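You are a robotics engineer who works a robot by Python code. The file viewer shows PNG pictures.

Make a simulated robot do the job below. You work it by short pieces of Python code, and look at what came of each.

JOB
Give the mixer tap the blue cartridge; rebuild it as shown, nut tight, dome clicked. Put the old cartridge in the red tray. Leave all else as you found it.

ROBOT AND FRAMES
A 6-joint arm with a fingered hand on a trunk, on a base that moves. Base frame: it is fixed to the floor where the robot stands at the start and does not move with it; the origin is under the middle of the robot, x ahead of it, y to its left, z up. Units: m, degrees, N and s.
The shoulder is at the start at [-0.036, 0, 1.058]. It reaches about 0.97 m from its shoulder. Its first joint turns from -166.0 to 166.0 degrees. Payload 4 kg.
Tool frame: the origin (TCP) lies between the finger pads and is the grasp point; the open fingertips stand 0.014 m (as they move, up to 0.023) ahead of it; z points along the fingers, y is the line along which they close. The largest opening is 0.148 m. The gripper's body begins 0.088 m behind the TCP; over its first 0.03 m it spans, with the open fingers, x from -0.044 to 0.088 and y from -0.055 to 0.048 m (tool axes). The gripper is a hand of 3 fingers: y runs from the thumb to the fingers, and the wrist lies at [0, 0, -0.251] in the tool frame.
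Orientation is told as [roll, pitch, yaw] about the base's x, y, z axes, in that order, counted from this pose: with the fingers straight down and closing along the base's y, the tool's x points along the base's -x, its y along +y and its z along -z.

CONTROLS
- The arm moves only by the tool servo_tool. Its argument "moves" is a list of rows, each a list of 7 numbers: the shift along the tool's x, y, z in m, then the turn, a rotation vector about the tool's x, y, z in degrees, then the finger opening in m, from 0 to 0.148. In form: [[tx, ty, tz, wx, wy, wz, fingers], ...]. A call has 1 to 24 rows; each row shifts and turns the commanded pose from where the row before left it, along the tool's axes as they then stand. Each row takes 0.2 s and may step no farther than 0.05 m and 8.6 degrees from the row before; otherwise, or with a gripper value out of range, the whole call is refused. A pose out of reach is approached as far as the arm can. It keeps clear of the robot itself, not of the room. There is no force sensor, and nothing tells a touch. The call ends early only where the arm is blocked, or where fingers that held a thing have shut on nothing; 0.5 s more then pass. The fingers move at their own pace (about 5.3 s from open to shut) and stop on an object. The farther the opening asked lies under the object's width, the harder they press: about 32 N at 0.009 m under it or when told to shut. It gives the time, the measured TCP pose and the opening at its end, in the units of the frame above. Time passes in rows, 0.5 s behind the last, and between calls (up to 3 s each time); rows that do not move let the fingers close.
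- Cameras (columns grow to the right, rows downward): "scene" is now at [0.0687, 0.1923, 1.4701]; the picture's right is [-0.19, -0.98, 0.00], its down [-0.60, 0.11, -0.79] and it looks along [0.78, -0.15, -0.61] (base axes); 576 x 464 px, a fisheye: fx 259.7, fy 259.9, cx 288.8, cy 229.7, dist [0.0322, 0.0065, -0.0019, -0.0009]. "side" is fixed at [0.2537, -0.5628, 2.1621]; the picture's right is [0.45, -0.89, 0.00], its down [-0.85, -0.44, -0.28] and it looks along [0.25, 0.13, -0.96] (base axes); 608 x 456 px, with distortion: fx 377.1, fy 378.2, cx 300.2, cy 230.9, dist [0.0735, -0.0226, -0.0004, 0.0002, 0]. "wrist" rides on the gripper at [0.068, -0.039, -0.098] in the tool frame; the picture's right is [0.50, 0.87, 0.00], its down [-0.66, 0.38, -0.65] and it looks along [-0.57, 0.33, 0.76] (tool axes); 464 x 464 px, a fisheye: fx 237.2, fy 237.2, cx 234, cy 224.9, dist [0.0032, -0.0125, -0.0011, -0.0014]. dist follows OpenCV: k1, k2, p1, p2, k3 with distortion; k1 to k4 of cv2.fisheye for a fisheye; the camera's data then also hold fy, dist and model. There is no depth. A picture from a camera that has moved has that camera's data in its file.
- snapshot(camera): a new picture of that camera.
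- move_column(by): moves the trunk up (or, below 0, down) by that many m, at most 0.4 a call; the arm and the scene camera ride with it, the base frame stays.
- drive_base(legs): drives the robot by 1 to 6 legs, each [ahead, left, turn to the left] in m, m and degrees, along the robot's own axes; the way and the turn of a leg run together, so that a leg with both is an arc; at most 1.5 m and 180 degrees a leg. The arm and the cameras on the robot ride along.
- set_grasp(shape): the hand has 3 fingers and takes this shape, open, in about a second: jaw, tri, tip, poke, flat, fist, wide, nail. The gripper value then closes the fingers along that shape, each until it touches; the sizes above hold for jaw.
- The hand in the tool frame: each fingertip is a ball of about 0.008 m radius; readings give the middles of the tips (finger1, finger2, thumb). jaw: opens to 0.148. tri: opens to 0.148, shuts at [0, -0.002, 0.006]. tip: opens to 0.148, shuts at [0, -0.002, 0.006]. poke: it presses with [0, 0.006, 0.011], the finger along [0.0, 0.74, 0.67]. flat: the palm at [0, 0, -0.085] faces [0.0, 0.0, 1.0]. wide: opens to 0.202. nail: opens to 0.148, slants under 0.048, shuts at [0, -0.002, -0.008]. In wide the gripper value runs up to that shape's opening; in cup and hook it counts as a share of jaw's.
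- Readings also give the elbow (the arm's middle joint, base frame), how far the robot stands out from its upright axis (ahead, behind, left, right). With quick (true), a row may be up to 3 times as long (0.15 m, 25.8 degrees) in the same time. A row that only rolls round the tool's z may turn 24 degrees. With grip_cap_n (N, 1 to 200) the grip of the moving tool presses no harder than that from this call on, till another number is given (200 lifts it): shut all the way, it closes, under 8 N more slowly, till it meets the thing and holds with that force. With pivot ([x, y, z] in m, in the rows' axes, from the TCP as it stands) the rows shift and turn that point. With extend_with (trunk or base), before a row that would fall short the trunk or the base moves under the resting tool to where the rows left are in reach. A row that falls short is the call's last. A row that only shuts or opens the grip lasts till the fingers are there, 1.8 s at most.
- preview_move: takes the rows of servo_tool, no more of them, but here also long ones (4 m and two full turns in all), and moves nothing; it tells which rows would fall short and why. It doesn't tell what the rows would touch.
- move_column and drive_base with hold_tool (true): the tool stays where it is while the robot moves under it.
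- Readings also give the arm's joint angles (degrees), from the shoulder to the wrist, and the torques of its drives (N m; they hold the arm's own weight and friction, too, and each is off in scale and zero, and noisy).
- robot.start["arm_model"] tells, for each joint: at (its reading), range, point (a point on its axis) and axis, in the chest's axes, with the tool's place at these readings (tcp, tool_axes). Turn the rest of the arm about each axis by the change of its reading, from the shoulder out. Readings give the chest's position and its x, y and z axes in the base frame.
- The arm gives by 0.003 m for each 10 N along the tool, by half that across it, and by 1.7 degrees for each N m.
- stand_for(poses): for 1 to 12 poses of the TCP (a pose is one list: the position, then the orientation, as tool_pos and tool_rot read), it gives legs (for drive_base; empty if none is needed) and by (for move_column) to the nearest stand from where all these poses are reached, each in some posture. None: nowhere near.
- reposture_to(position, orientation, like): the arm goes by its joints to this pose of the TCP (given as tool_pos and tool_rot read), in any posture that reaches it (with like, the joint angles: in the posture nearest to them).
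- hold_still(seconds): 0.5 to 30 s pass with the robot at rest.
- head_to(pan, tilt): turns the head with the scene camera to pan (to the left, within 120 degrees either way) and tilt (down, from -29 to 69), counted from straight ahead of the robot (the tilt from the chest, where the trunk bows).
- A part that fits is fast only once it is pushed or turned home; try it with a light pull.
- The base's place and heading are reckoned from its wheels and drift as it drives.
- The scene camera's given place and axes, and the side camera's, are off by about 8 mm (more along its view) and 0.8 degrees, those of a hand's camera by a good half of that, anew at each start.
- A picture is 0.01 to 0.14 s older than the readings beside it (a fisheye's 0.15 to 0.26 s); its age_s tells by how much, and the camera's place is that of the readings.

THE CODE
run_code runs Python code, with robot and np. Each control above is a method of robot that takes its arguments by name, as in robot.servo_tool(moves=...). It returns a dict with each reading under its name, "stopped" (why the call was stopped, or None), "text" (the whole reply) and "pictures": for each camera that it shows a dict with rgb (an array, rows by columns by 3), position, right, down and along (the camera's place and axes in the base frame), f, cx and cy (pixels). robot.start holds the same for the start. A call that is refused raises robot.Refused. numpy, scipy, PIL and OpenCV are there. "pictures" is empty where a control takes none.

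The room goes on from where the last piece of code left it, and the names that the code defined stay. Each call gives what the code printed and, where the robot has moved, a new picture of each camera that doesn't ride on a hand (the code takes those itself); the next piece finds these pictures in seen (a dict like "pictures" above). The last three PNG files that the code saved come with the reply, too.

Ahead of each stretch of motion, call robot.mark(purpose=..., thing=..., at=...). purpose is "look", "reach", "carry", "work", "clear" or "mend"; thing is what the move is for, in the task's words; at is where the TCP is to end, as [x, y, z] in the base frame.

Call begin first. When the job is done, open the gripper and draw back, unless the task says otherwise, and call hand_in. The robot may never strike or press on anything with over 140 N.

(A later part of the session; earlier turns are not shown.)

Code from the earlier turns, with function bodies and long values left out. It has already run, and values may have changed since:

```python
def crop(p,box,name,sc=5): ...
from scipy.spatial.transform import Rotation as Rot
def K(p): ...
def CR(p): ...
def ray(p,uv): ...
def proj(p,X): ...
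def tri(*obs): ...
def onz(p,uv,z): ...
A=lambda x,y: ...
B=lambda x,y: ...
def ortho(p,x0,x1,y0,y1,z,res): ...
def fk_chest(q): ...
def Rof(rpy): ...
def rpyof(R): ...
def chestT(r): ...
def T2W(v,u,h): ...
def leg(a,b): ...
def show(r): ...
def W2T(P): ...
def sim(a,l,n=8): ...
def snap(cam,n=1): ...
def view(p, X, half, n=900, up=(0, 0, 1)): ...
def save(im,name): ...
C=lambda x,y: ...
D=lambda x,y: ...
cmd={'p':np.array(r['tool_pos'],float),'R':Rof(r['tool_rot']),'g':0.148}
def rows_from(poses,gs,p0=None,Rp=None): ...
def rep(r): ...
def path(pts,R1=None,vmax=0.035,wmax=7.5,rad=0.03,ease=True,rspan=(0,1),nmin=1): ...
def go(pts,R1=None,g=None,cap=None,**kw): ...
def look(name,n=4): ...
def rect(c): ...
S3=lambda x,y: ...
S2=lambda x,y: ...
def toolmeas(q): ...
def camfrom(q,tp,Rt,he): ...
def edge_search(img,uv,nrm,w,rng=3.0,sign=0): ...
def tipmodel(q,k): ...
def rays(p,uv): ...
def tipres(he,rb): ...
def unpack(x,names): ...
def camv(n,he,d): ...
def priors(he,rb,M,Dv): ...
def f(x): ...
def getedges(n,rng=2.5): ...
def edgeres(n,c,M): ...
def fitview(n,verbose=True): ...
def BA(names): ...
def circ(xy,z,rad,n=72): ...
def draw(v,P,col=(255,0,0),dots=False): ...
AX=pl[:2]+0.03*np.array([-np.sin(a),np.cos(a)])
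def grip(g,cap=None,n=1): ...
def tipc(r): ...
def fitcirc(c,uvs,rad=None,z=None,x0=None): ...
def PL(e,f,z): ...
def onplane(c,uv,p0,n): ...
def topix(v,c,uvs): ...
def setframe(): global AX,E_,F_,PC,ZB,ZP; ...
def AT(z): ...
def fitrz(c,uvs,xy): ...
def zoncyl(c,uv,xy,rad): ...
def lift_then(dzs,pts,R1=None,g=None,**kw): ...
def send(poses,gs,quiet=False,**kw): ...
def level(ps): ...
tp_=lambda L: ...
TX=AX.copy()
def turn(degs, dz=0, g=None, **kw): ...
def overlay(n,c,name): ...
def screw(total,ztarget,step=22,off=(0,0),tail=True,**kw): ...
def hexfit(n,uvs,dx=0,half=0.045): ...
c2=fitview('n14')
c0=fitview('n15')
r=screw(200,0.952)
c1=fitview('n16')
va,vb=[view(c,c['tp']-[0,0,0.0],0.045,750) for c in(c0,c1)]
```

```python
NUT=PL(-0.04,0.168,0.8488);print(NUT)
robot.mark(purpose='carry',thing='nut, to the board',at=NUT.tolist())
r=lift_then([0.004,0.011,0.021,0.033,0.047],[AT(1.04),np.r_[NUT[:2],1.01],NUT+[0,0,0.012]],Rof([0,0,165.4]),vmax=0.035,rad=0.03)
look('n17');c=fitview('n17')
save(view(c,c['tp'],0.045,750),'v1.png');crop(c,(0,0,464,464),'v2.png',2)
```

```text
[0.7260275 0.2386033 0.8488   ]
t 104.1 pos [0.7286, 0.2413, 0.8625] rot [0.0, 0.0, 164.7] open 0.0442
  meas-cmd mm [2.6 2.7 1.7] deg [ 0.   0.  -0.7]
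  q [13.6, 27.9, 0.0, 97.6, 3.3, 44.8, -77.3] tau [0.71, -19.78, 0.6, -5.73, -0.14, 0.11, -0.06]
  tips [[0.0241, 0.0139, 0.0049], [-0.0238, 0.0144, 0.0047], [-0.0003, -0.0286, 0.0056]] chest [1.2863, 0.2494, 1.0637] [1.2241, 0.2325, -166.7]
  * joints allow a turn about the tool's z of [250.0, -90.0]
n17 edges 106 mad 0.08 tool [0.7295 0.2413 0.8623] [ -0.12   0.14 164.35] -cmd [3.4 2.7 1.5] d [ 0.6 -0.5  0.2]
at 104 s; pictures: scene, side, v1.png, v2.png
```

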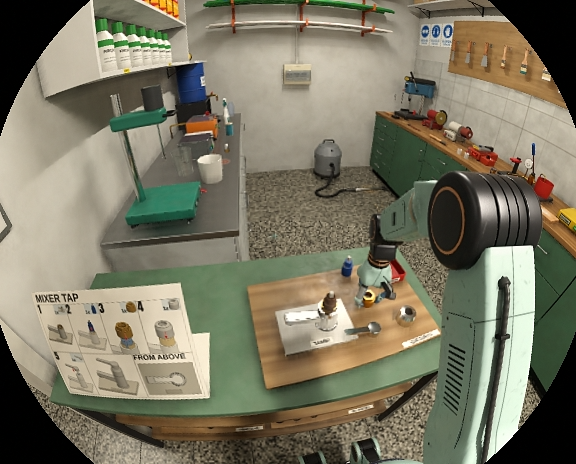

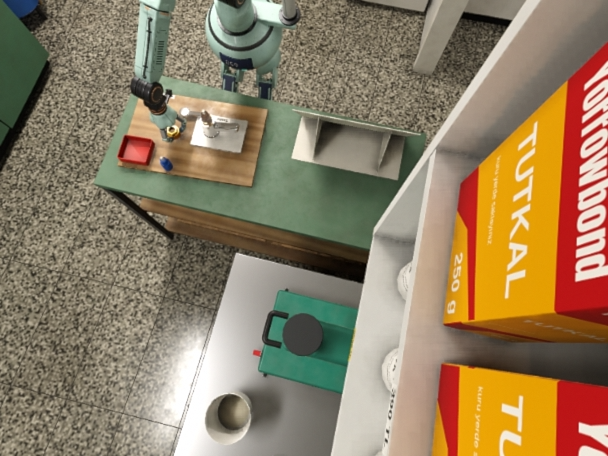

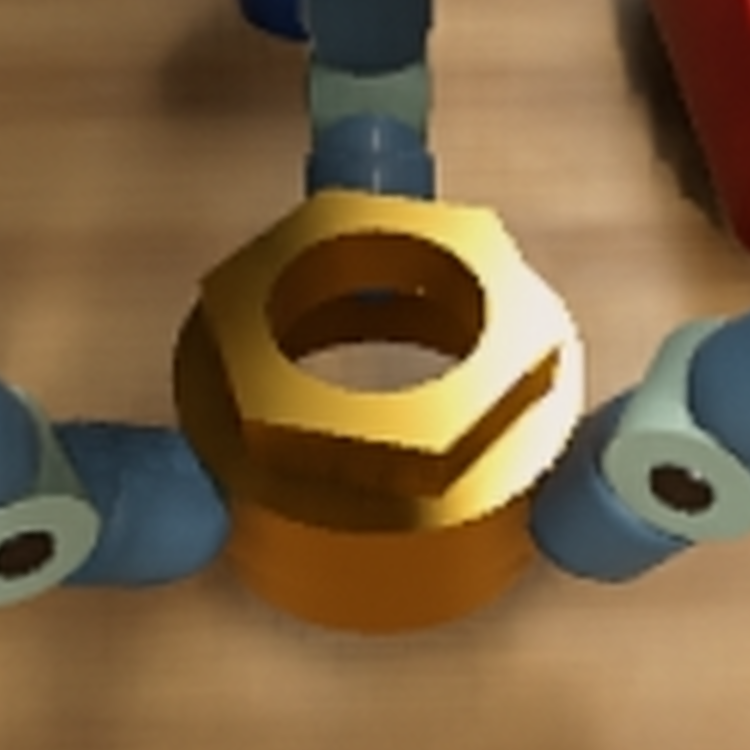

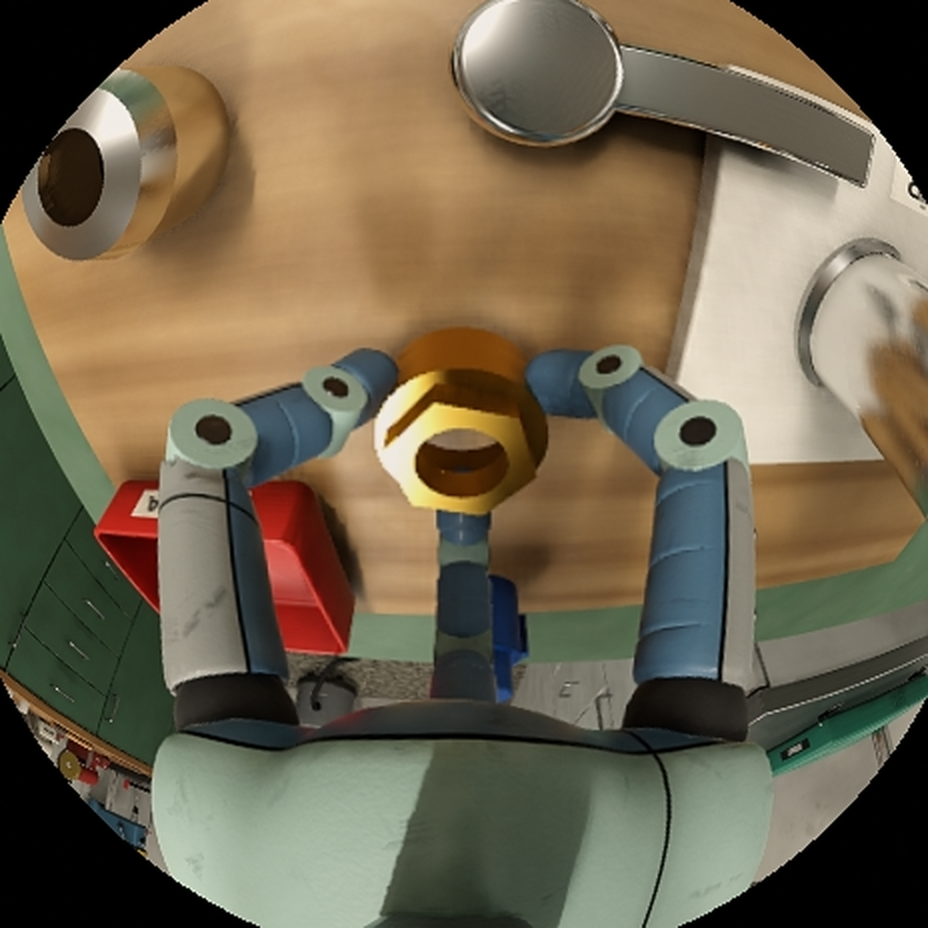

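```python
def sync(dp=(0,0,0),dr=(0,0,0)):
    cmd['p']=cmd['p']+np.array(dp)/1000;cmd['R']=Rot.from_rotvec(dr,degrees=True).as_matrix()@cmd['R']
sync((2.3,2.2,0.3),(0,0,-0.55))
NUT=np.r_[cmd['p'][:2],0.8482]
r=go([NUT],vmax=0.005)
robot.mark(purpose='clear',thing='nut',at=(NUT+[0,0,0.06]).tolist())
r=grip(0.056)
look('n18');c=fitview('n18');save(view(c,c['tp'],0.045,750),'v0.png')
robot.mark(purpose='reach',thing='old cartridge',at=AT(0.958).tolist())
ps=[(cmd['p']+[0,0,dz],cmd['R']) for dz in(0.01,0.03)]
sv=dict(cmd);cmd['p']=ps[-1][0]
ps+=path([np.r_[NUT[:2],0.96],np.r_[NUT[:2]*.7+TX*.3,1.02],AT(1.02),AT(0.995)],Rof([0,0,165.4]),vmax=0.035,rad=0.035);cmd.update(sv)
r=send(ps,[0.056]*4+[0.042]*(len(ps)-4))
look('o0');c=fitview('o0')
v=view(c,np.r_[AX,0.94],0.045,900);save(v,'v1.png');crop(c,(0,0,464,464),'v2.png',2)
```

```text
t 105.0 pos [0.7295, 0.2418, 0.8502] rot [0.0, 0.1, 164.7] open 0.0445
  meas-cmd mm [1.2 1.  2. ] deg [-0.03 -0.1  -0.15]
  q [13.6, 29.1, 0.0, 97.6, 3.4, 43.7, -77.3] tau [1.07, -17.83, 0.65, -5.33, -0.1, -0.08, 0.06]
  tips [[0.0251, 0.0136, 0.0042], [-0.0238, 0.0144, 0.0047], [-0.0003, -0.0286, 0.0056]] chest [1.2865, 0.2494, 1.0638] [1.2241, 0.2325, -166.7]
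  * joints allow a turn about the tool's z of [250.0, -90.0]
t 106.2 pos [0.7295, 0.2416, 0.8488] rot [0.0, 0.0, 164.7] open 0.056
  meas-cmd mm [1.2 0.8 0.6] deg [ 0.    0.   -0.15]
  q [13.6, 29.2, 0.0, 97.7, 3.4, 43.4, -77.4] tau [0.69, -19.83, 0.52, -5.41, -0.01, 0.21, -0.03]
  tips [[0.0314, 0.0168, 0.0048], [-0.0306, 0.0173, 0.0056], [0.0009, -0.0348, 0.0046]] chest [1.2863, 0.2494, 1.0637] [1.224, 0.2325, -166.7]
  * joints allow a turn about the tool's z of [250.0, -90.0]
n18 edges 96 mad 0.07 tool [0.7291 0.2407 0.8476] [ -0.11   0.03 164.69] -cmd [ 0.7 -0.1 -0.6] d [-0.4 -0.6 -1.2]
t 109.1 pos [0.8009, 0.1163, 0.9966] rot [0.0, -0.1, 165.2] open 0.0416
  meas-cmd mm [-1.3 -0.9  1.6] deg [ 0.03  0.1  -0.2 ]
  q [-2.4, 9.3, 0.0, 102.7, -0.6, 57.8, -59.2] tau [0.31, -15.38, 0.38, -6.39, 0.0, 0.17, -0.08]
  tips [[0.0251, 0.014, 0.0069], [-0.0255, 0.0149, 0.0057], [-0.0001, -0.0285, 0.006]] chest [1.2863, 0.2494, 1.0637] [1.224, 0.2326, -166.7]
  * joints allow a turn about the tool's z of [230.0, -110.0]
o0 edges 261 mad 0.08 tool [0.8018 0.1161 0.9962] [ -0.08  -0.3  165.12] -cmd [-0.4 -1.2  1.2] d [ 0.4 -0.4  0.2]
at 109 s; pictures: scene, side, v0.png, v1.png, v2.png
```

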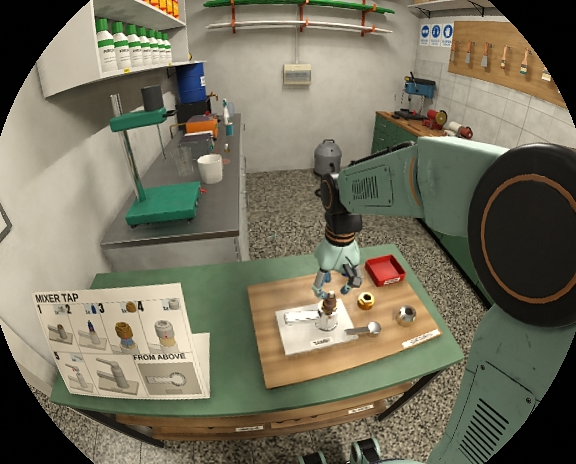

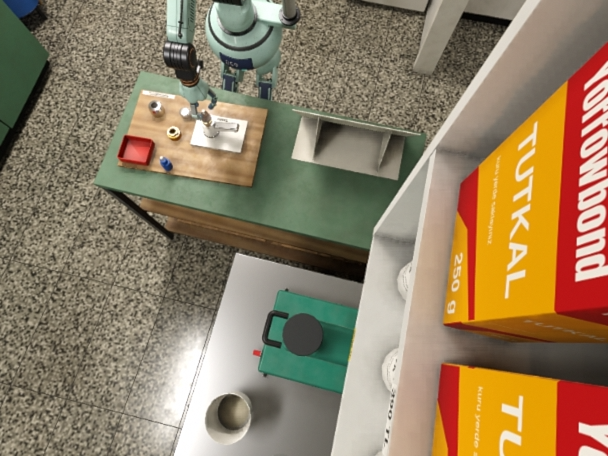

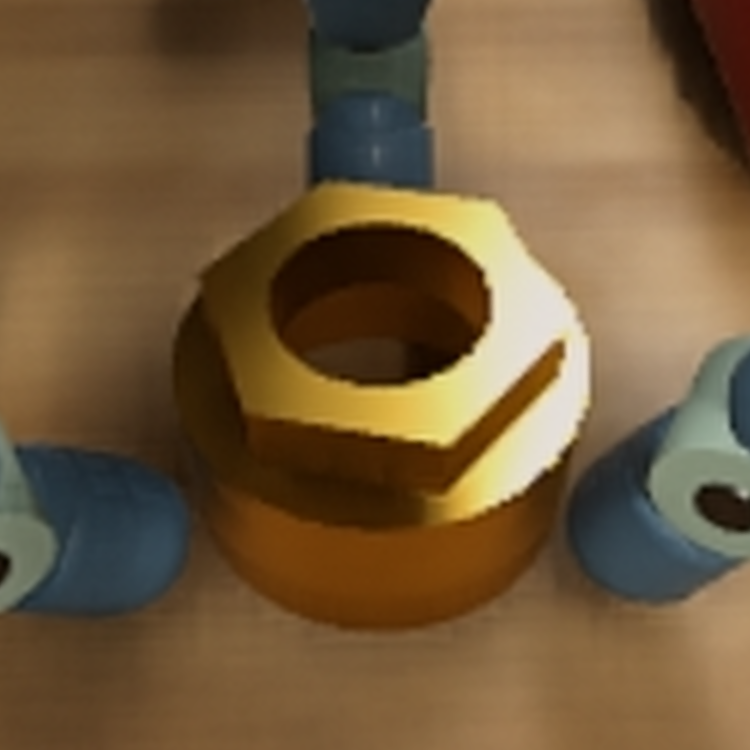

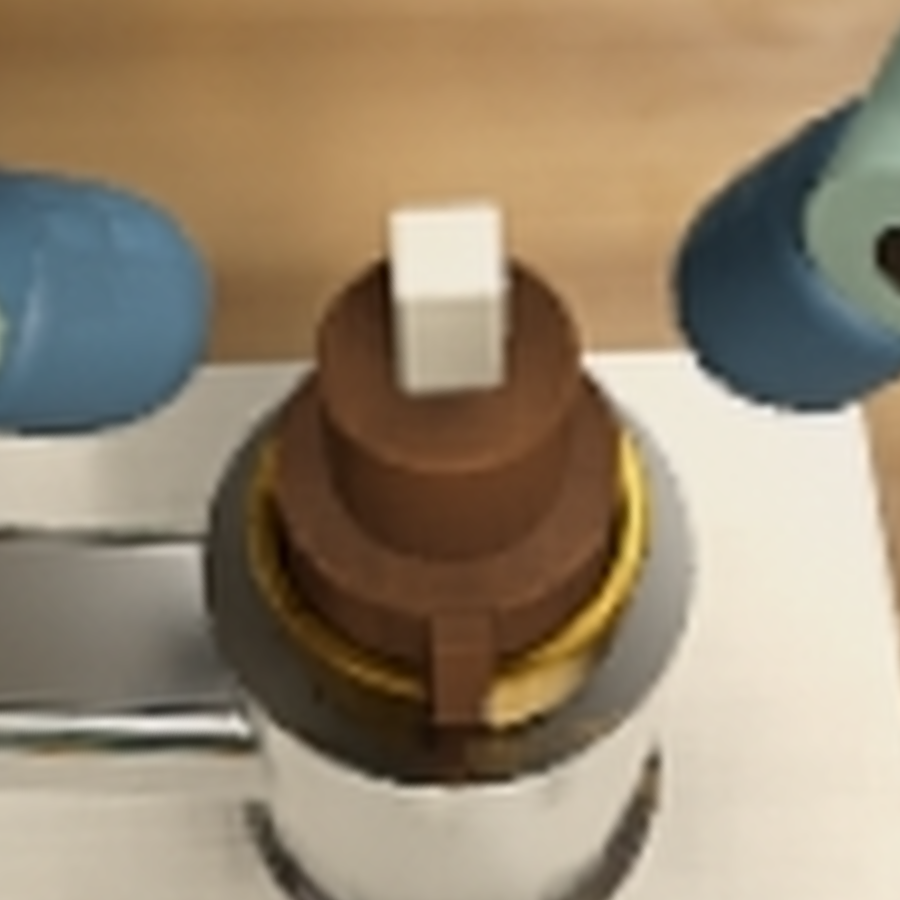

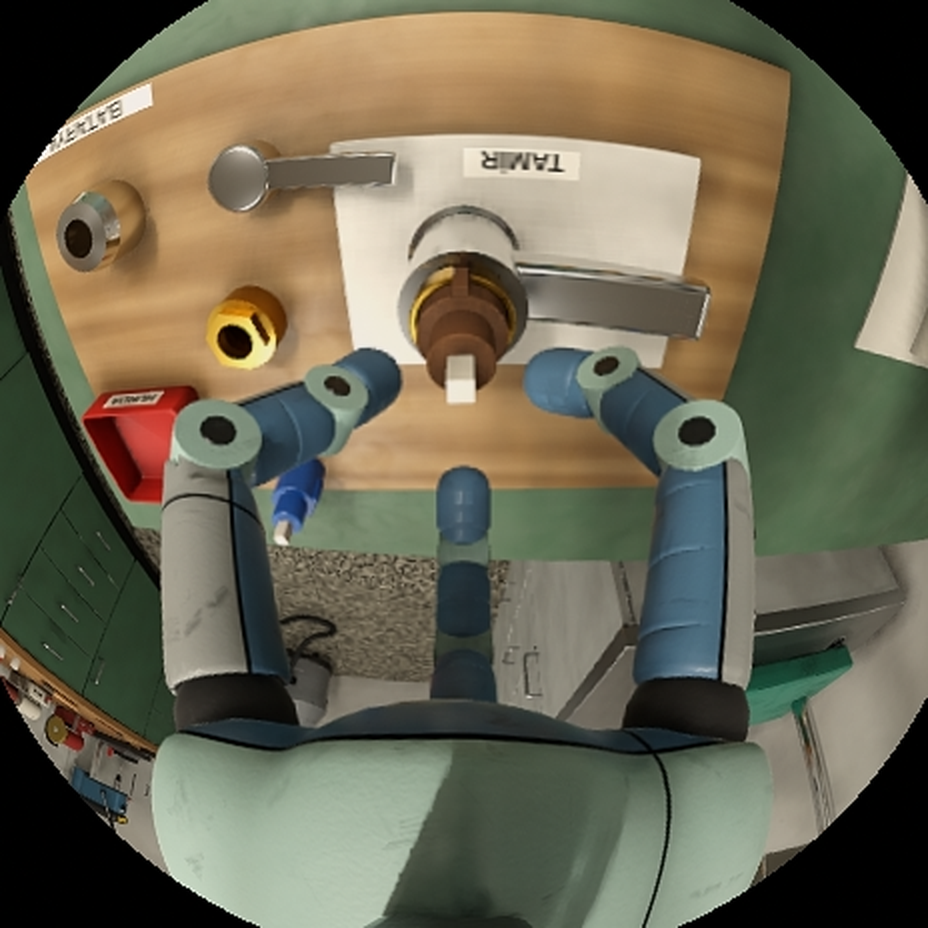

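```python
print('neck top',fitrz(v,[(316,358),(582,356),(450,471),(355,437),(543,437)],AX))
print('body top',fitrz(v,[(272,470),(625,465),(335,578),(565,575),(420,612)],AX))
print('brass outer',fitrz(v,[(247,510),(650,505),(310,650),(590,640),(410,695)],AX))
print('neck bottom',zoncyl(v,(452,562),AX,0.012))
sync((-0.8,-1.0,0.5),(0,0,-0.2))
r=go([AT(0.958)],g=0.036,vmax=0.014)
r=grip(0.012);print(tipc(r))
look('o1');c0=fitview('o1')
robot.mark(purpose='work',thing='old cartridge: pull it out',at=AT(1.02).tolist())
r=go([AT(0.978)],vmax=0.005);print(tipc(r))
look('o2');c1=fitview('o2')
va,vb=[view(c,c['tp']-[0,0,0.015],0.045,750) for c in(c0,c1)]
save(np.hstack([va['rgb'],vb['rgb']]),'v1.png')
```

```text
neck top (array([0.0121, 0.9588]), array([ 0.1, -0. ,  0. ,  0. , -0.1]))
body top (array([0.0177, 0.9398]), array([ 0.1, -0.1,  0.1, -0.1,  0. ]))
brass outer (array([0.0214, 0.9271]), array([ 0.1, -0.1,  0.3, -0.5,  0.1]))
neck bottom [0.8138 0.1202 0.9393]
t 110.2 pos [0.8032, 0.119, 0.9586] rot [0.0, -0.1, 165.1] open 0.0367
  meas-cmd mm [1.  1.8 0.6] deg [ 0.03  0.1  -0.1 ]
  q [-2.1, 11.9, 0.0, 106.1, -0.5, 51.9, -59.5] tau [-0.01, -15.21, 0.64, -6.58, -0.16, 0.11, 0.01]
  tips [[0.0234, 0.0129, 0.0064], [-0.0219, 0.012, 0.0059], [-0.0001, -0.0265, 0.0054]] chest [1.2863, 0.2495, 1.0637] [1.224, 0.2325, -166.7]
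  * joints allow a turn about the tool's z of [230.0, -110.0]
t 111.1 pos [0.8032, 0.1189, 0.9585] rot [0.0, -0.1, 165.2] open 0.0217
  meas-cmd mm [1.  1.7 0.5] deg [ 0.03  0.1  -0.  ]
  q [-2.1, 11.8, 0.0, 106.1, -0.5, 51.9, -59.5] tau [-0.08, -15.68, 0.77, -6.38, -0.13, 0.18, -0.03]
  tips [[0.0147, 0.0083, 0.005], [-0.0149, 0.0081, 0.0036], [0.0007, -0.0157, 0.0057]] chest [1.2862, 0.2494, 1.0637] [1.224, 0.2326, -166.7]
  * joints allow a turn about the tool's z of [230.0, -110.0]
(array([-0.1,  0.8]), np.float64(16.5))
o1 edges 208 mad 0.08 tool [0.804  0.1186 0.9567] [  0.06  -0.24 165.12] -cmd [ 1.8  1.3 -1.3] d [ 0.8 -0.6 -1. ]
t 112.6 pos [0.8021, 0.1183, 0.977] rot [-0.1, -0.1, 165.1] open 0.0218
  meas-cmd mm [-0.1  1.1 -1. ] deg [ 0.12  0.07 -0.1 ]
  q [-2.2, 10.5, 0.0, 104.6, -0.6, 54.8, -59.4] tau [0.28, -16.08, 0.13, -6.67, 0.06, 0.14, -0.05]
  tips [[0.0147, 0.0083, 0.005], [-0.0149, 0.0081, 0.0036], [-0.0005, -0.0155, 0.0046]] chest [1.2863, 0.2495, 1.0637] [1.2241, 0.2326, -166.7]
  * joints allow a turn about the tool's z of [230.0, -110.0]
(array([-0.1,  1. ]), np.float64(16.5))
o2 edges 244 mad 0.09 tool [0.8036 0.1177 0.9748] [  0.01  -0.22 165.1 ] -cmd [ 1.4  0.5 -3.2] d [ 0.6 -0.1 -2.3]
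at 113 s; pictures: scene, side, v1.png
```

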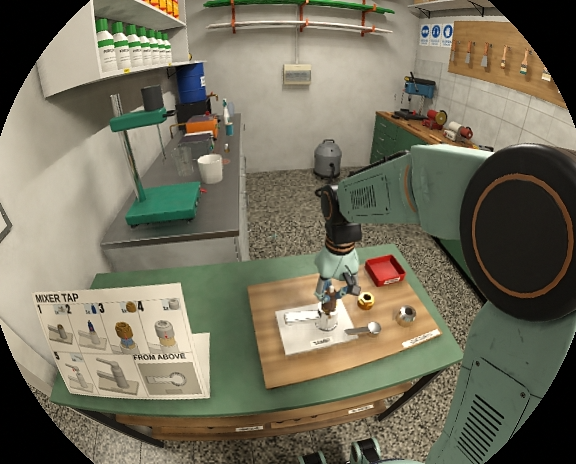

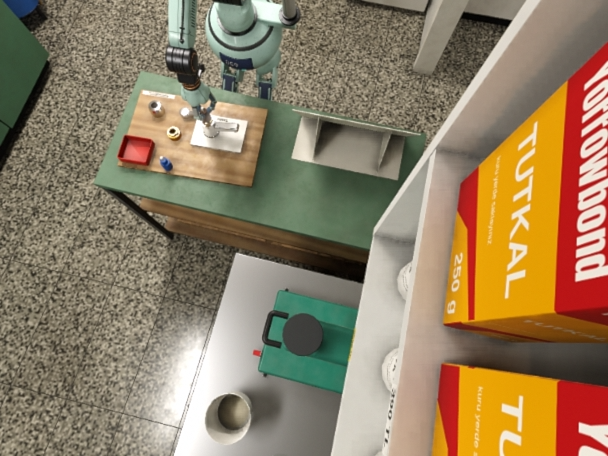

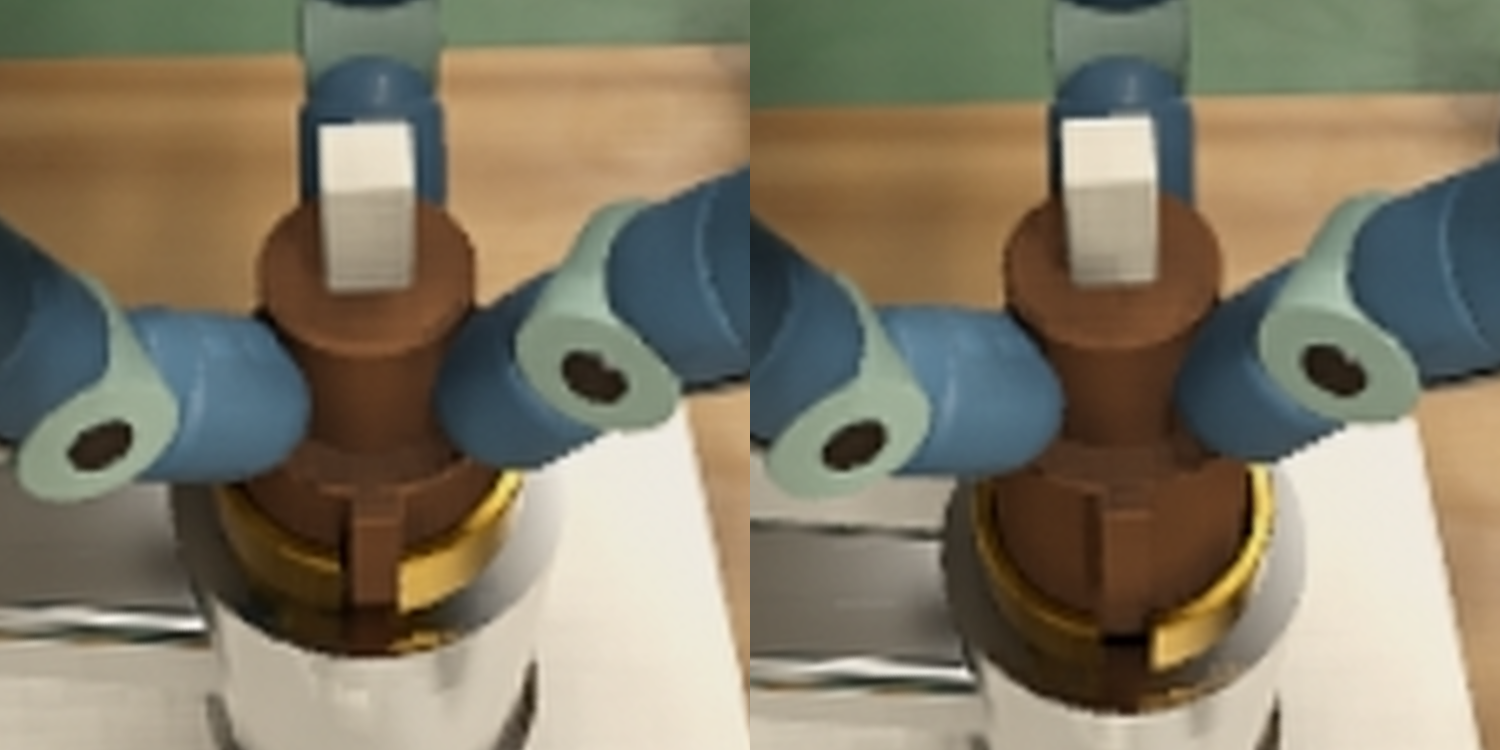

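```python
cs={n:fitview(n,False) for n in('a1','a2','n0','o0','o2','n13','w3','n16')}
def nadir(c,cen,half,n=700):
    return ortho(c,cen[0]-half,cen[0]+half,cen[1]-half,cen[1]+half,cen[2],2*half/n)[:n,:n]
save(np.hstack([nadir(cs[n],[0.603,0.331,0.862],0.08,500) for n in('a2','n0','w3')]),'v1.png')
vs={n:view(cs[n],[0.597,0.197,0.865],0.05,500) for n in('a1','o0','o2','n16','n13','w3')}
L=[v['rgb'] for v in vs.values()];save(np.vstack([np.hstack(L[:3]),np.hstack(L[3:])]),'v2.png')
```

```text
at 113 s; pictures: v1.png, v2.png
```

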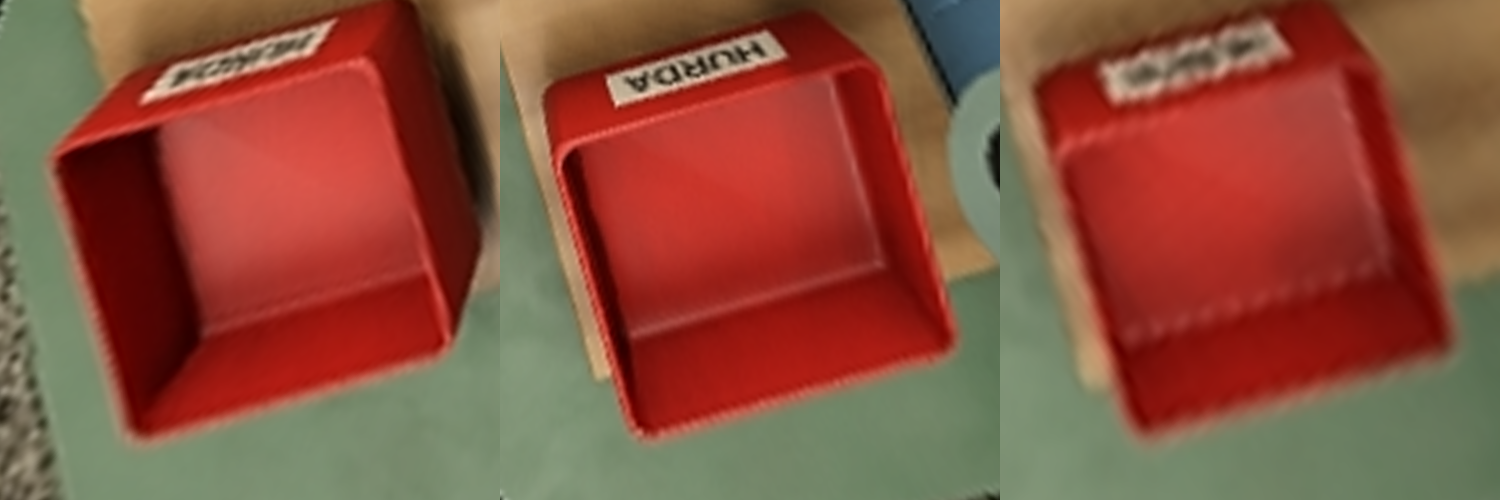

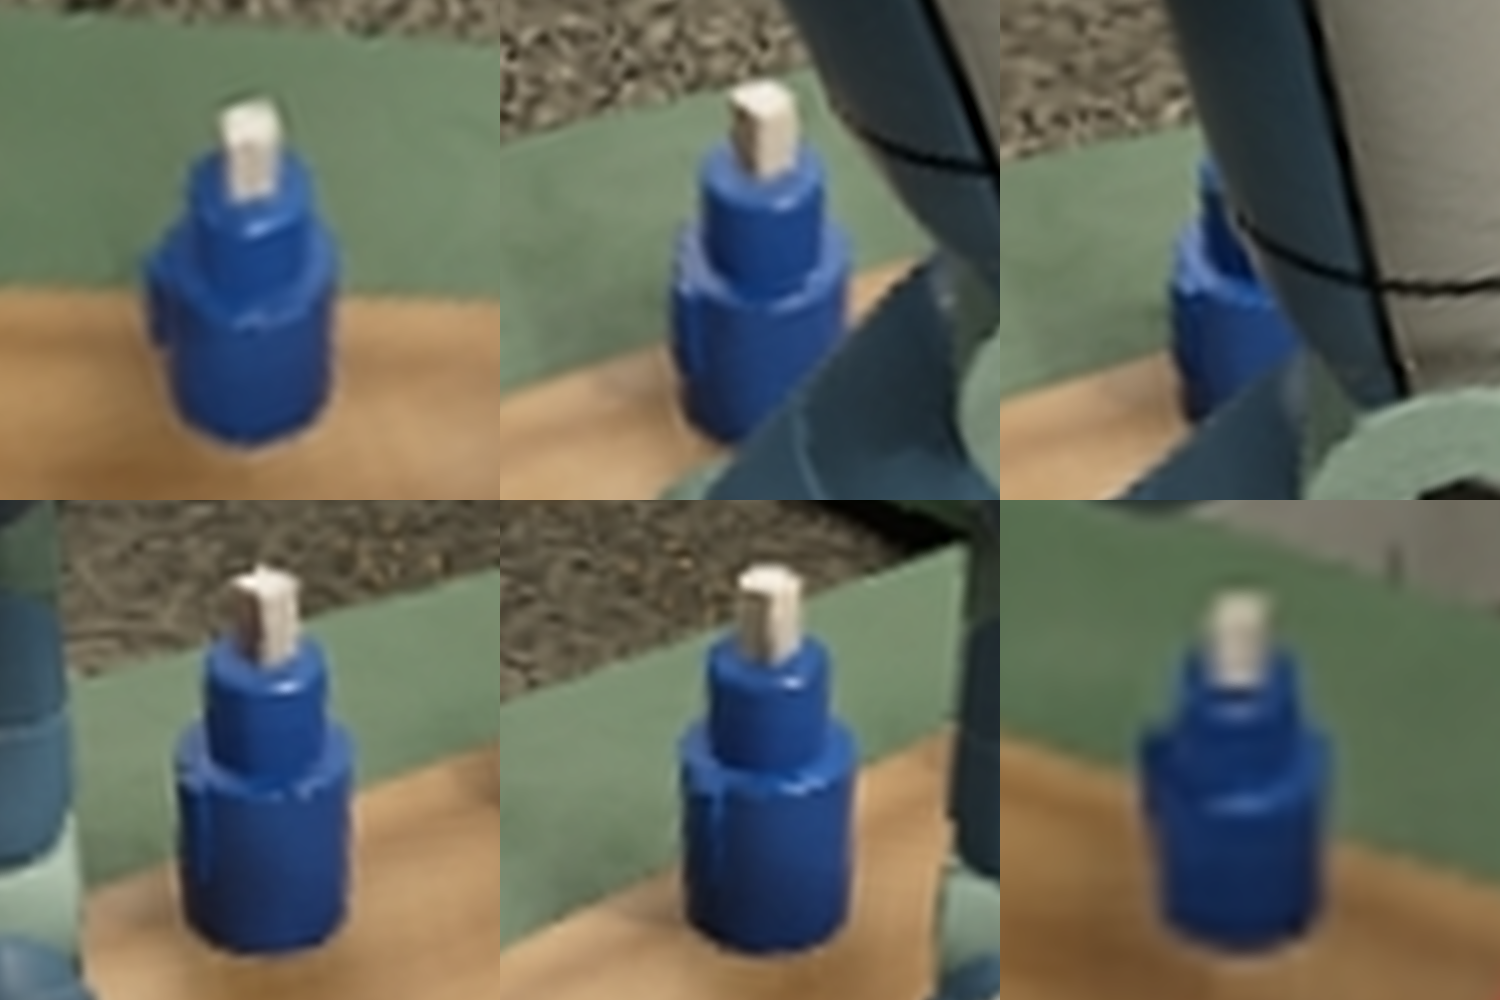

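```python
print(tri((vs['a1'],(249,119)),(vs['o0'],(262,97)),(vs['n16'],(266,80)),(vs['n13'],(270,77)),(vs['w3'],(240,105))))
TRAY=np.array([0.605,0.329,0.8855])
robot.mark(purpose='carry',thing='old cartridge, to the red tray',at=TRAY.tolist())
r=lift_then([0.005,0.013,0.024],[AT(1.03),np.r_[TRAY[:2],0.99],TRAY+[0,0,0.012]],Rof([0,0,85]),vmax=0.035,rad=0.035,wmax=8.3)
look('o3');c=fitview('o3')
save(view(c,c['tp']-[0,0,0.03],0.07,750),'v1.png');crop(c,(0,0,464,464),'v2.png',2)
sc=snap('scene',6);sd=snap('side',6)
```

```text
(array([0.6017, 0.1986, 0.9049]), array([0.0006, 0.0004, 0.0002, 0.0004, 0.0001]))
t 116.2 pos [0.6064, 0.3303, 0.8985] rot [-0.2, -0.4, 84.9] open 0.022
  meas-cmd mm [1.4 1.3 1. ] deg [ 0.38 -0.23 -0.1 ]
  q [21.7, 44.6, 0.0, 58.9, 3.6, 67.4, -4.4] tau [1.98, -24.38, 0.43, -6.82, -0.08, 0.15, 0.02]
  tips [[0.0158, 0.0085, 0.0048], [-0.0141, 0.0088, 0.0035], [-0.0005, -0.0155, 0.0046]] chest [1.2862, 0.2493, 1.0637] [1.224, 0.2325, -166.7]
  * joints allow a turn about the tool's z of [170.0, -160.0]
o3 edges 25 mad 0.2 tool [0.6063 0.3306 0.9019] [-0.16 -0.45 85.12] -cmd [1.3 1.6 4.4] d [-1.   0.2  4.1]
at 116 s; pictures: scene, side, v1.png, v2.png
```

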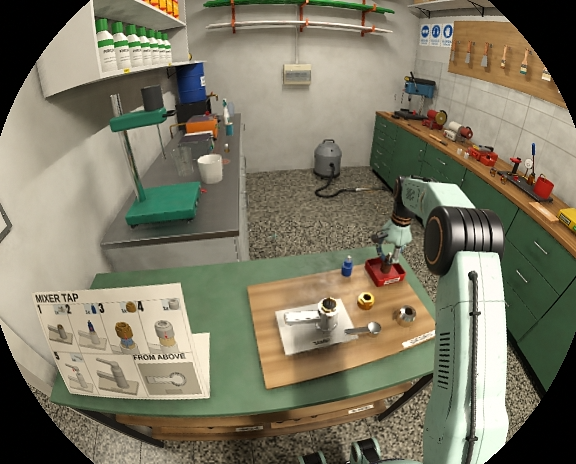

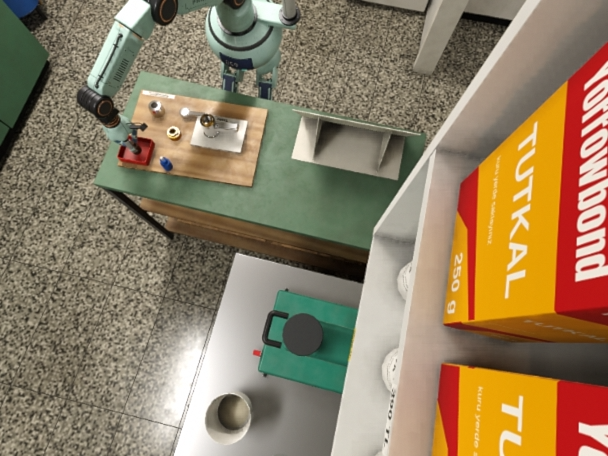

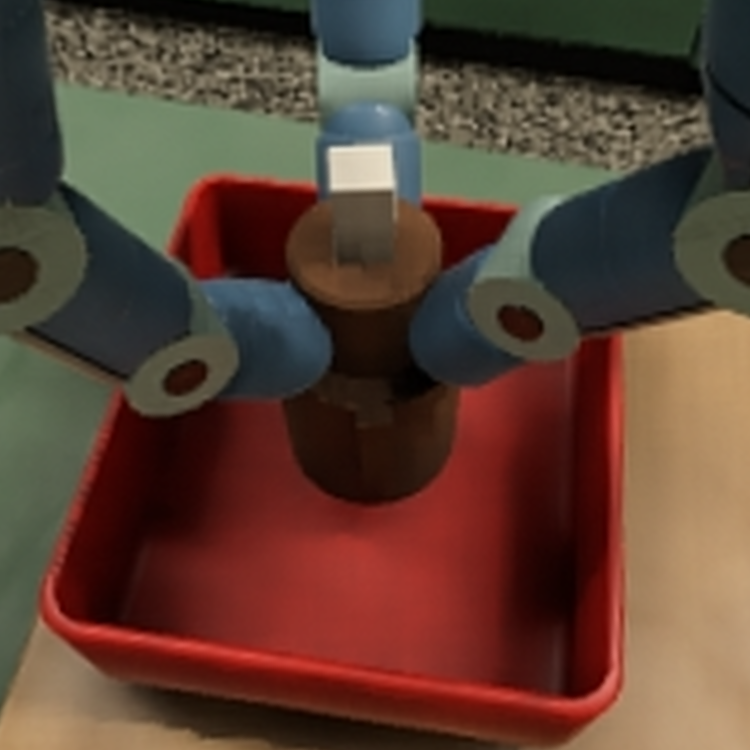

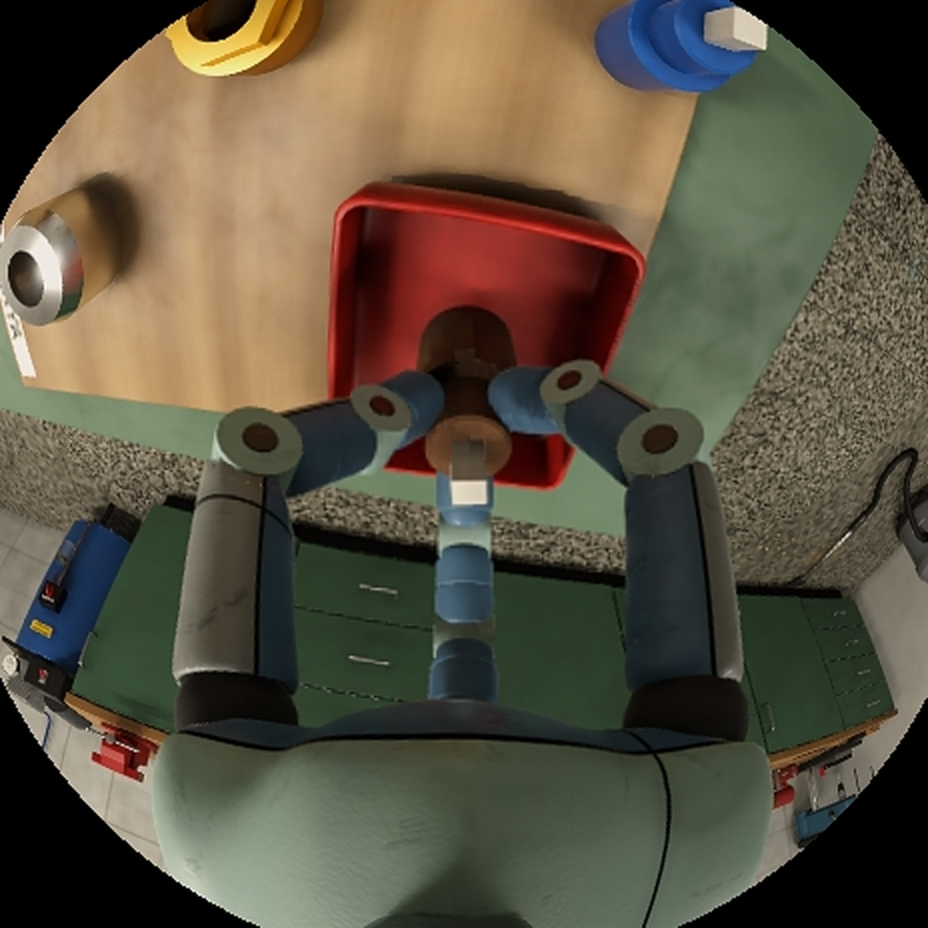

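```python
r=go([[0.605,0.329,0.8865]],vmax=0.004)
robot.mark(purpose='clear',thing='old cartridge',at=[0.605,0.329,0.94])
r=grip(0.038)
look('o4');c=fitview('o4');save(view(c,c['tp']-[0,0,0.03],0.07,750),'v0.png')
BL=np.array([0.6017,0.1986])
robot.mark(purpose='reach',thing='blue cartridge',at=[0.6017,0.1986,0.884])
sync((0.8,0.8,0),(0.25,-0.1,-0.1))
r=lift_then([0.008,0.022],[[0.606,0.33,0.955],np.r_[BL,0.955],np.r_[BL,0.925]],Rof([0,0,85]),vmax=0.03,rad=0.025)
look('b0');c=fitview('b0')
v=view(c,np.r_[BL,0.87],0.045,900);save(v,'v1.png');overlay('b0',c,'v2.png')
```

```text
t 117.1 pos [0.6057, 0.3309, 0.8902] rot [0.0, -0.2, 85.0] open 0.022
  meas-cmd mm [0.7 1.9 3.7] deg [ 0.2  -0.02 -0.  ]
  q [21.6, 45.1, 0.0, 59.4, 3.7, 66.2, -4.6] tau [1.62, -20.4, 0.34, -6.03, 0.2, -0.02, -0.02]
  tips [[0.0158, 0.0085, 0.0048], [-0.0151, 0.0091, 0.0044], [-0.0005, -0.0155, 0.0046]] chest [1.2866, 0.2494, 1.0638] [1.2241, 0.2325, -166.7]
  * joints allow a turn about the tool's z of [170.0, -160.0]
t 118.3 pos [0.6051, 0.3303, 0.887] rot [-0.1, -0.4, 85.0] open 0.0384
  meas-cmd mm [0.1 1.3 0.5] deg [ 0.39 -0.13 -0.  ]
  q [21.6, 45.3, 0.0, 59.4, 3.6, 66.1, -4.5] tau [1.72, -23.74, 0.49, -6.82, -0.13, 0.15, -0.04]
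  tips [[0.0241, 0.0141, 0.0056], [-0.0225, 0.0144, 0.0057], [0.0003, -0.0268, 0.0062]] chest [1.2863, 0.2494, 1.0637] [1.224, 0.2325, -166.7]
  * joints allow a turn about the tool's z of [170.0, -160.0]
o4 edges 45 mad 0.07 tool [0.6064 0.3292 0.8864] [-0.05 -0.37 84.99] -cmd [ 1.4  0.2 -0.1] d [ 0.5 -1.5 -0.7]
t 121.0 pos [0.6007, 0.1979, 0.9269] rot [0.1, 0.2, 85.0] open 0.038
  meas-cmd mm [-1.  -0.7  1.9] deg [-0.19  0.12 -0.  ]
  q [9.9, 42.3, 0.0, 57.4, 2.0, 70.4, 7.8] tau [1.17, -23.83, 0.94, -6.68, 0.01, 0.1, -0.02]
  tips [[0.0243, 0.0135, 0.0062], [-0.0229, 0.0128, 0.006], [0.0003, -0.0268, 0.0062]] chest [1.2863, 0.2494, 1.0637] [1.2241, 0.2325, -166.7]
  * joints allow a turn about the tool's z of [160.0, -180.0]
b0 edges 99 mad 0.08 tool [0.6027 0.1967 0.9262] [-0.06  0.18 85.03] -cmd [ 1.  -1.9  1.2] d [ 1.1 -1.   0. ]
at 121 s; pictures: scene, side, v0.png, v1.png, v2.png
```

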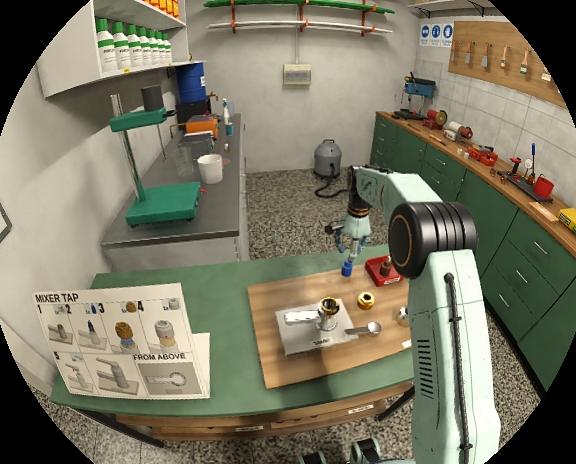

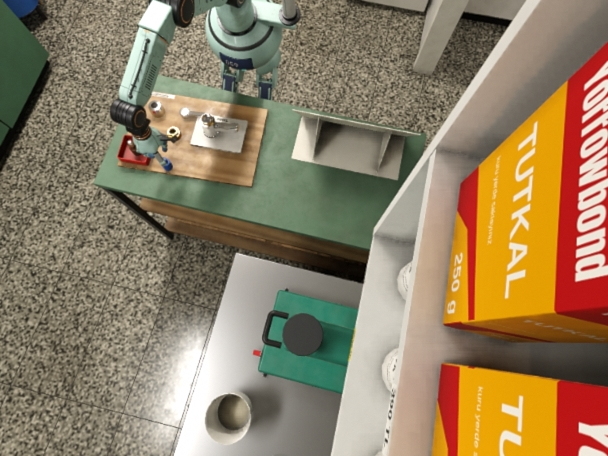

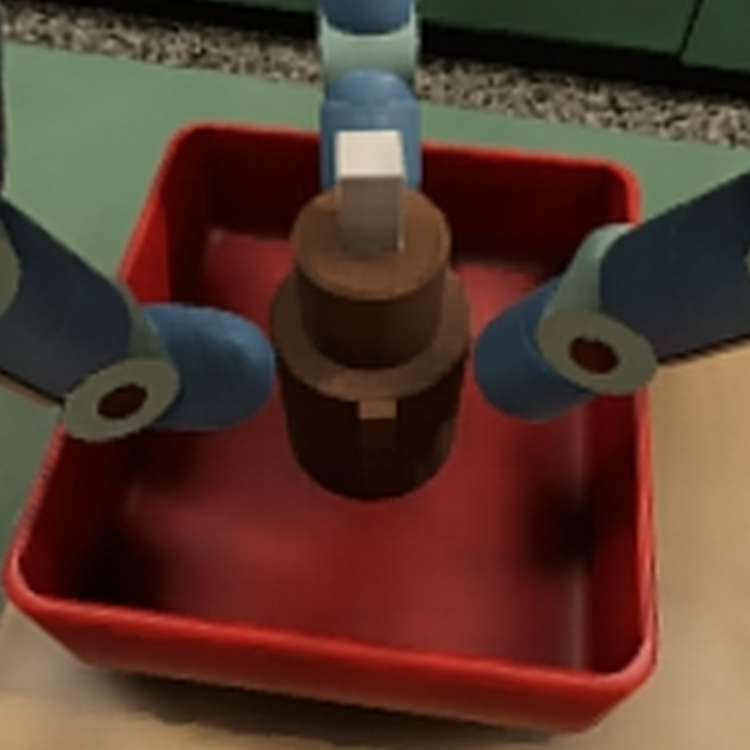

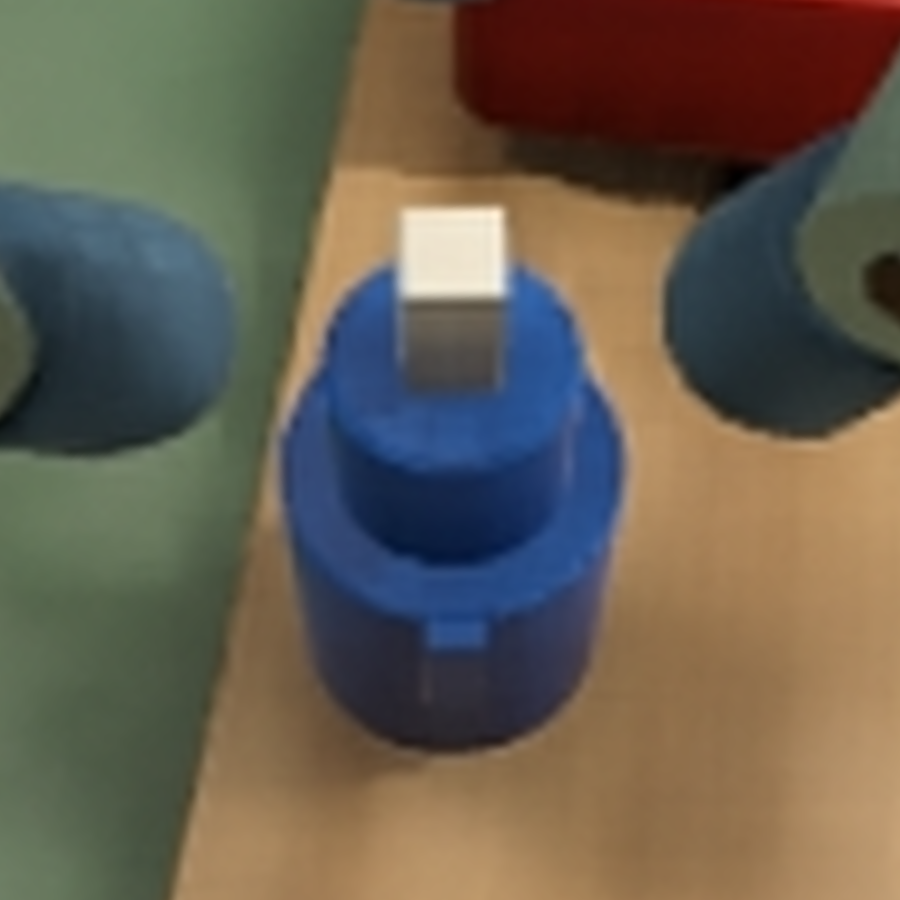

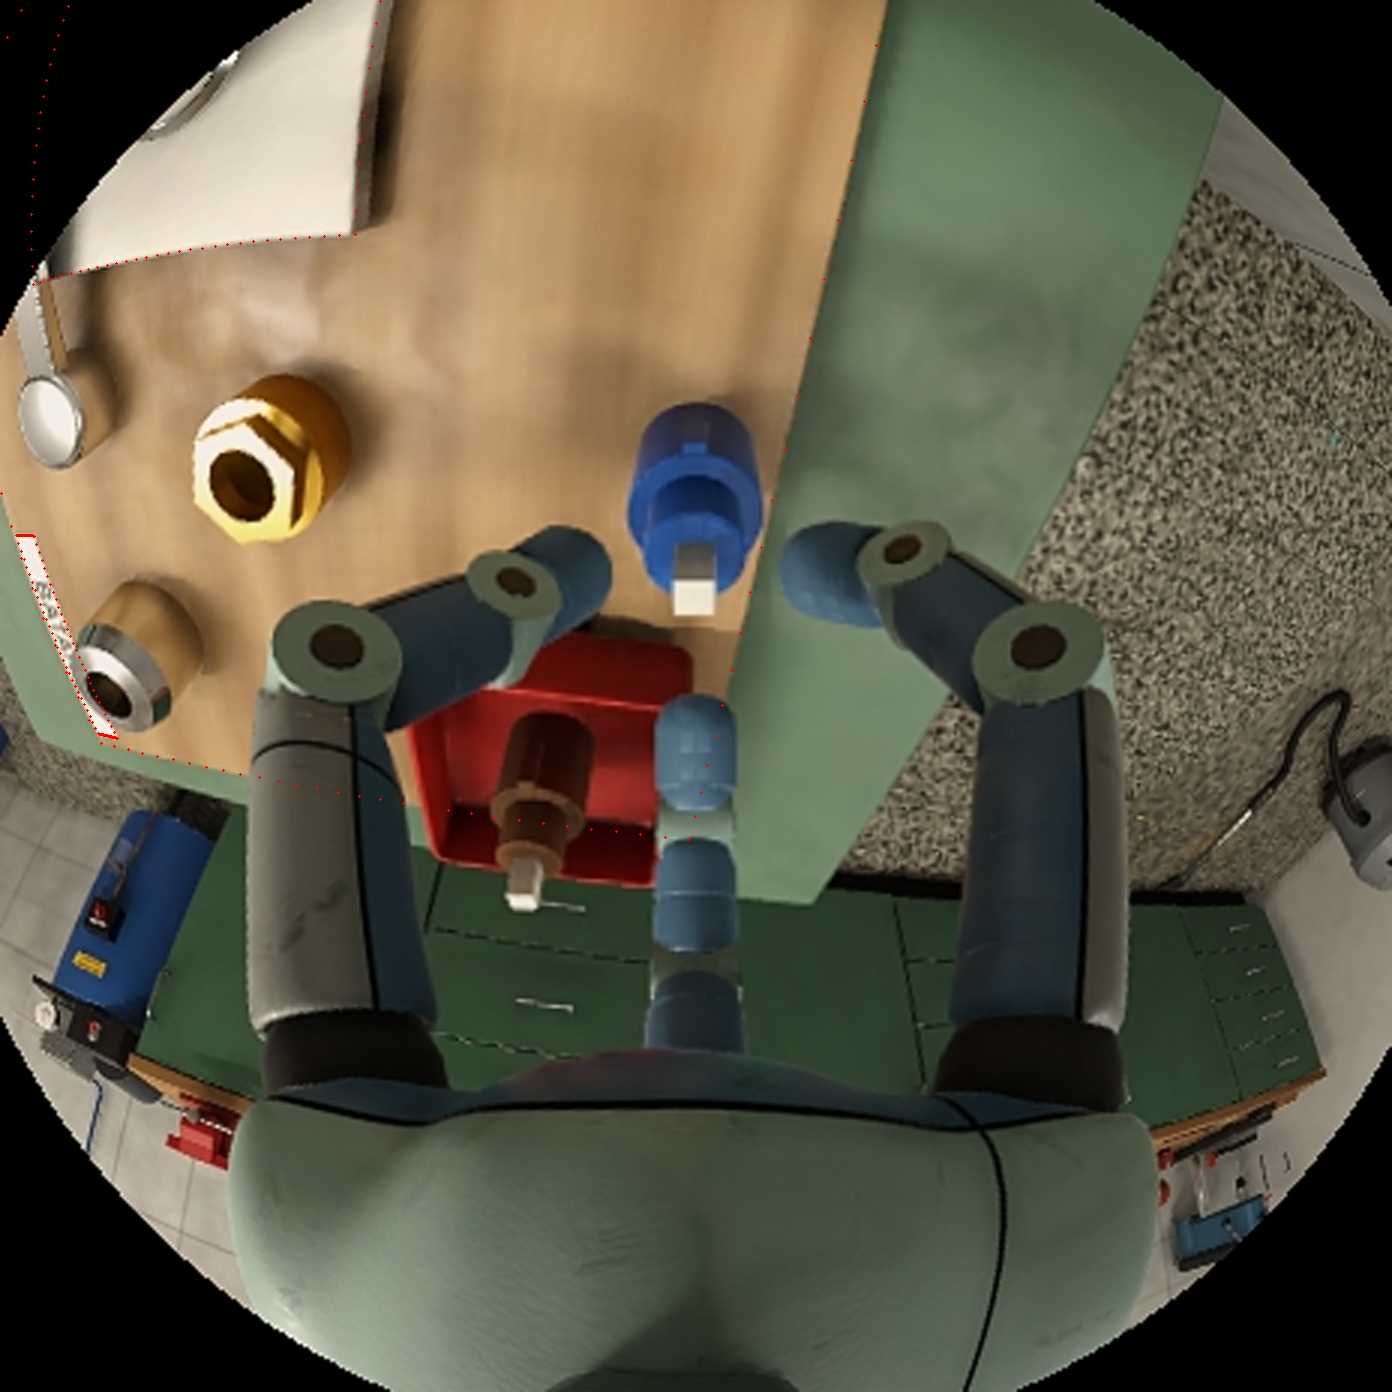

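```python
x1=fitcirc(v,[(325,360),(584,360),(454,470),(362,436),(546,436)],z=0.8872,x0=[.6,.198,.012]);x2=fitcirc(v,[(279,465),(627,465),(340,577),(568,577),(415,612),(495,612)],z=0.8682,x0=[.6,.198,.0175]);x3=fitcirc(v,[(452,751),(380,735),(525,734),(335,700),(572,698)],z=ZB,x0=[.6,.198,.0175])
st=np.array([onz(v,u,0.9049) for u in[(400,208),(504,207),(506,297),(401,298)]]);print(x1,x2,x3,st.mean(0))
BL=(x1[0][:2]+x2[0][:2]+st.mean(0)[:2])/3;print(BL)
sync((0.7,-1.6,0.3))
r=go([np.r_[BL,0.8838]],g=0.034,vmax=0.014)
r=grip(0.012);print(tipc(r))
look('b1');c0=fitview('b1');co=fitview('o1',False)
va,vb=[view(c,c['tp']-[0,0,0.015],0.045,750) for c in(co,c0)]
save(np.hstack([va['rgb'],vb['rgb']]),'v1.png')
```

```text
(array([0.6019, 0.1993, 0.0119]), np.float64(0.07)) (array([0.6019, 0.199 , 0.0175]), np.float64(0.11)) (array([0.6015, 0.1999, 0.0184]), np.float64(0.07)) [0.602025 0.1985   0.9049  ]
[0.60194167 0.19893333]
t 122.1 pos [0.6015, 0.201, 0.8853] rot [0.0, 0.2, 85.0] open 0.0344
  meas-cmd mm [-0.4  2.1  1.5] deg [-0.2   0.02 -0.  ]
  q [10.1, 44.8, 0.0, 59.7, 2.1, 65.7, 7.5] tau [0.85, -24.54, 0.43, -6.44, -0.07, 0.06, 0.04]
  tips [[0.022, 0.0137, 0.0057], [-0.0216, 0.0117, 0.0053], [-0.0008, -0.0254, 0.0066]] chest [1.2863, 0.2495, 1.0637] [1.224, 0.2325, -166.7]
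  * joints allow a turn about the tool's z of [160.0, -180.0]
t 123.1 pos [0.6014, 0.201, 0.8852] rot [0.0, 0.2, 85.0] open 0.0261
  meas-cmd mm [-0.5  2.1  1.4] deg [-0.2   0.02 -0.  ]
  q [10.0, 44.7, 0.0, 59.8, 2.1, 65.6, 7.5] tau [0.93, -23.82, 0.5, -7.14, 0.0, 0.16, -0.01]
  tips [[0.0144, 0.0076, 0.0022], [-0.0137, 0.008, 0.0039], [0.0006, -0.0169, 0.0037]] chest [1.2862, 0.2494, 1.0637] [1.224, 0.2325, -166.7]
  * joints allow a turn about the tool's z of [160.0, -180.0]
(array([ 0.2, -0.6]), np.float64(16.3))
b1 edges 68 mad 0.12 tool [0.6023 0.199  0.8847] [-0.09  0.24 85.04] -cmd [0.4 0.1 0.9] d [ 0.5 -1.9 -0.4]
at 123 s; pictures: scene, side, v1.png
```

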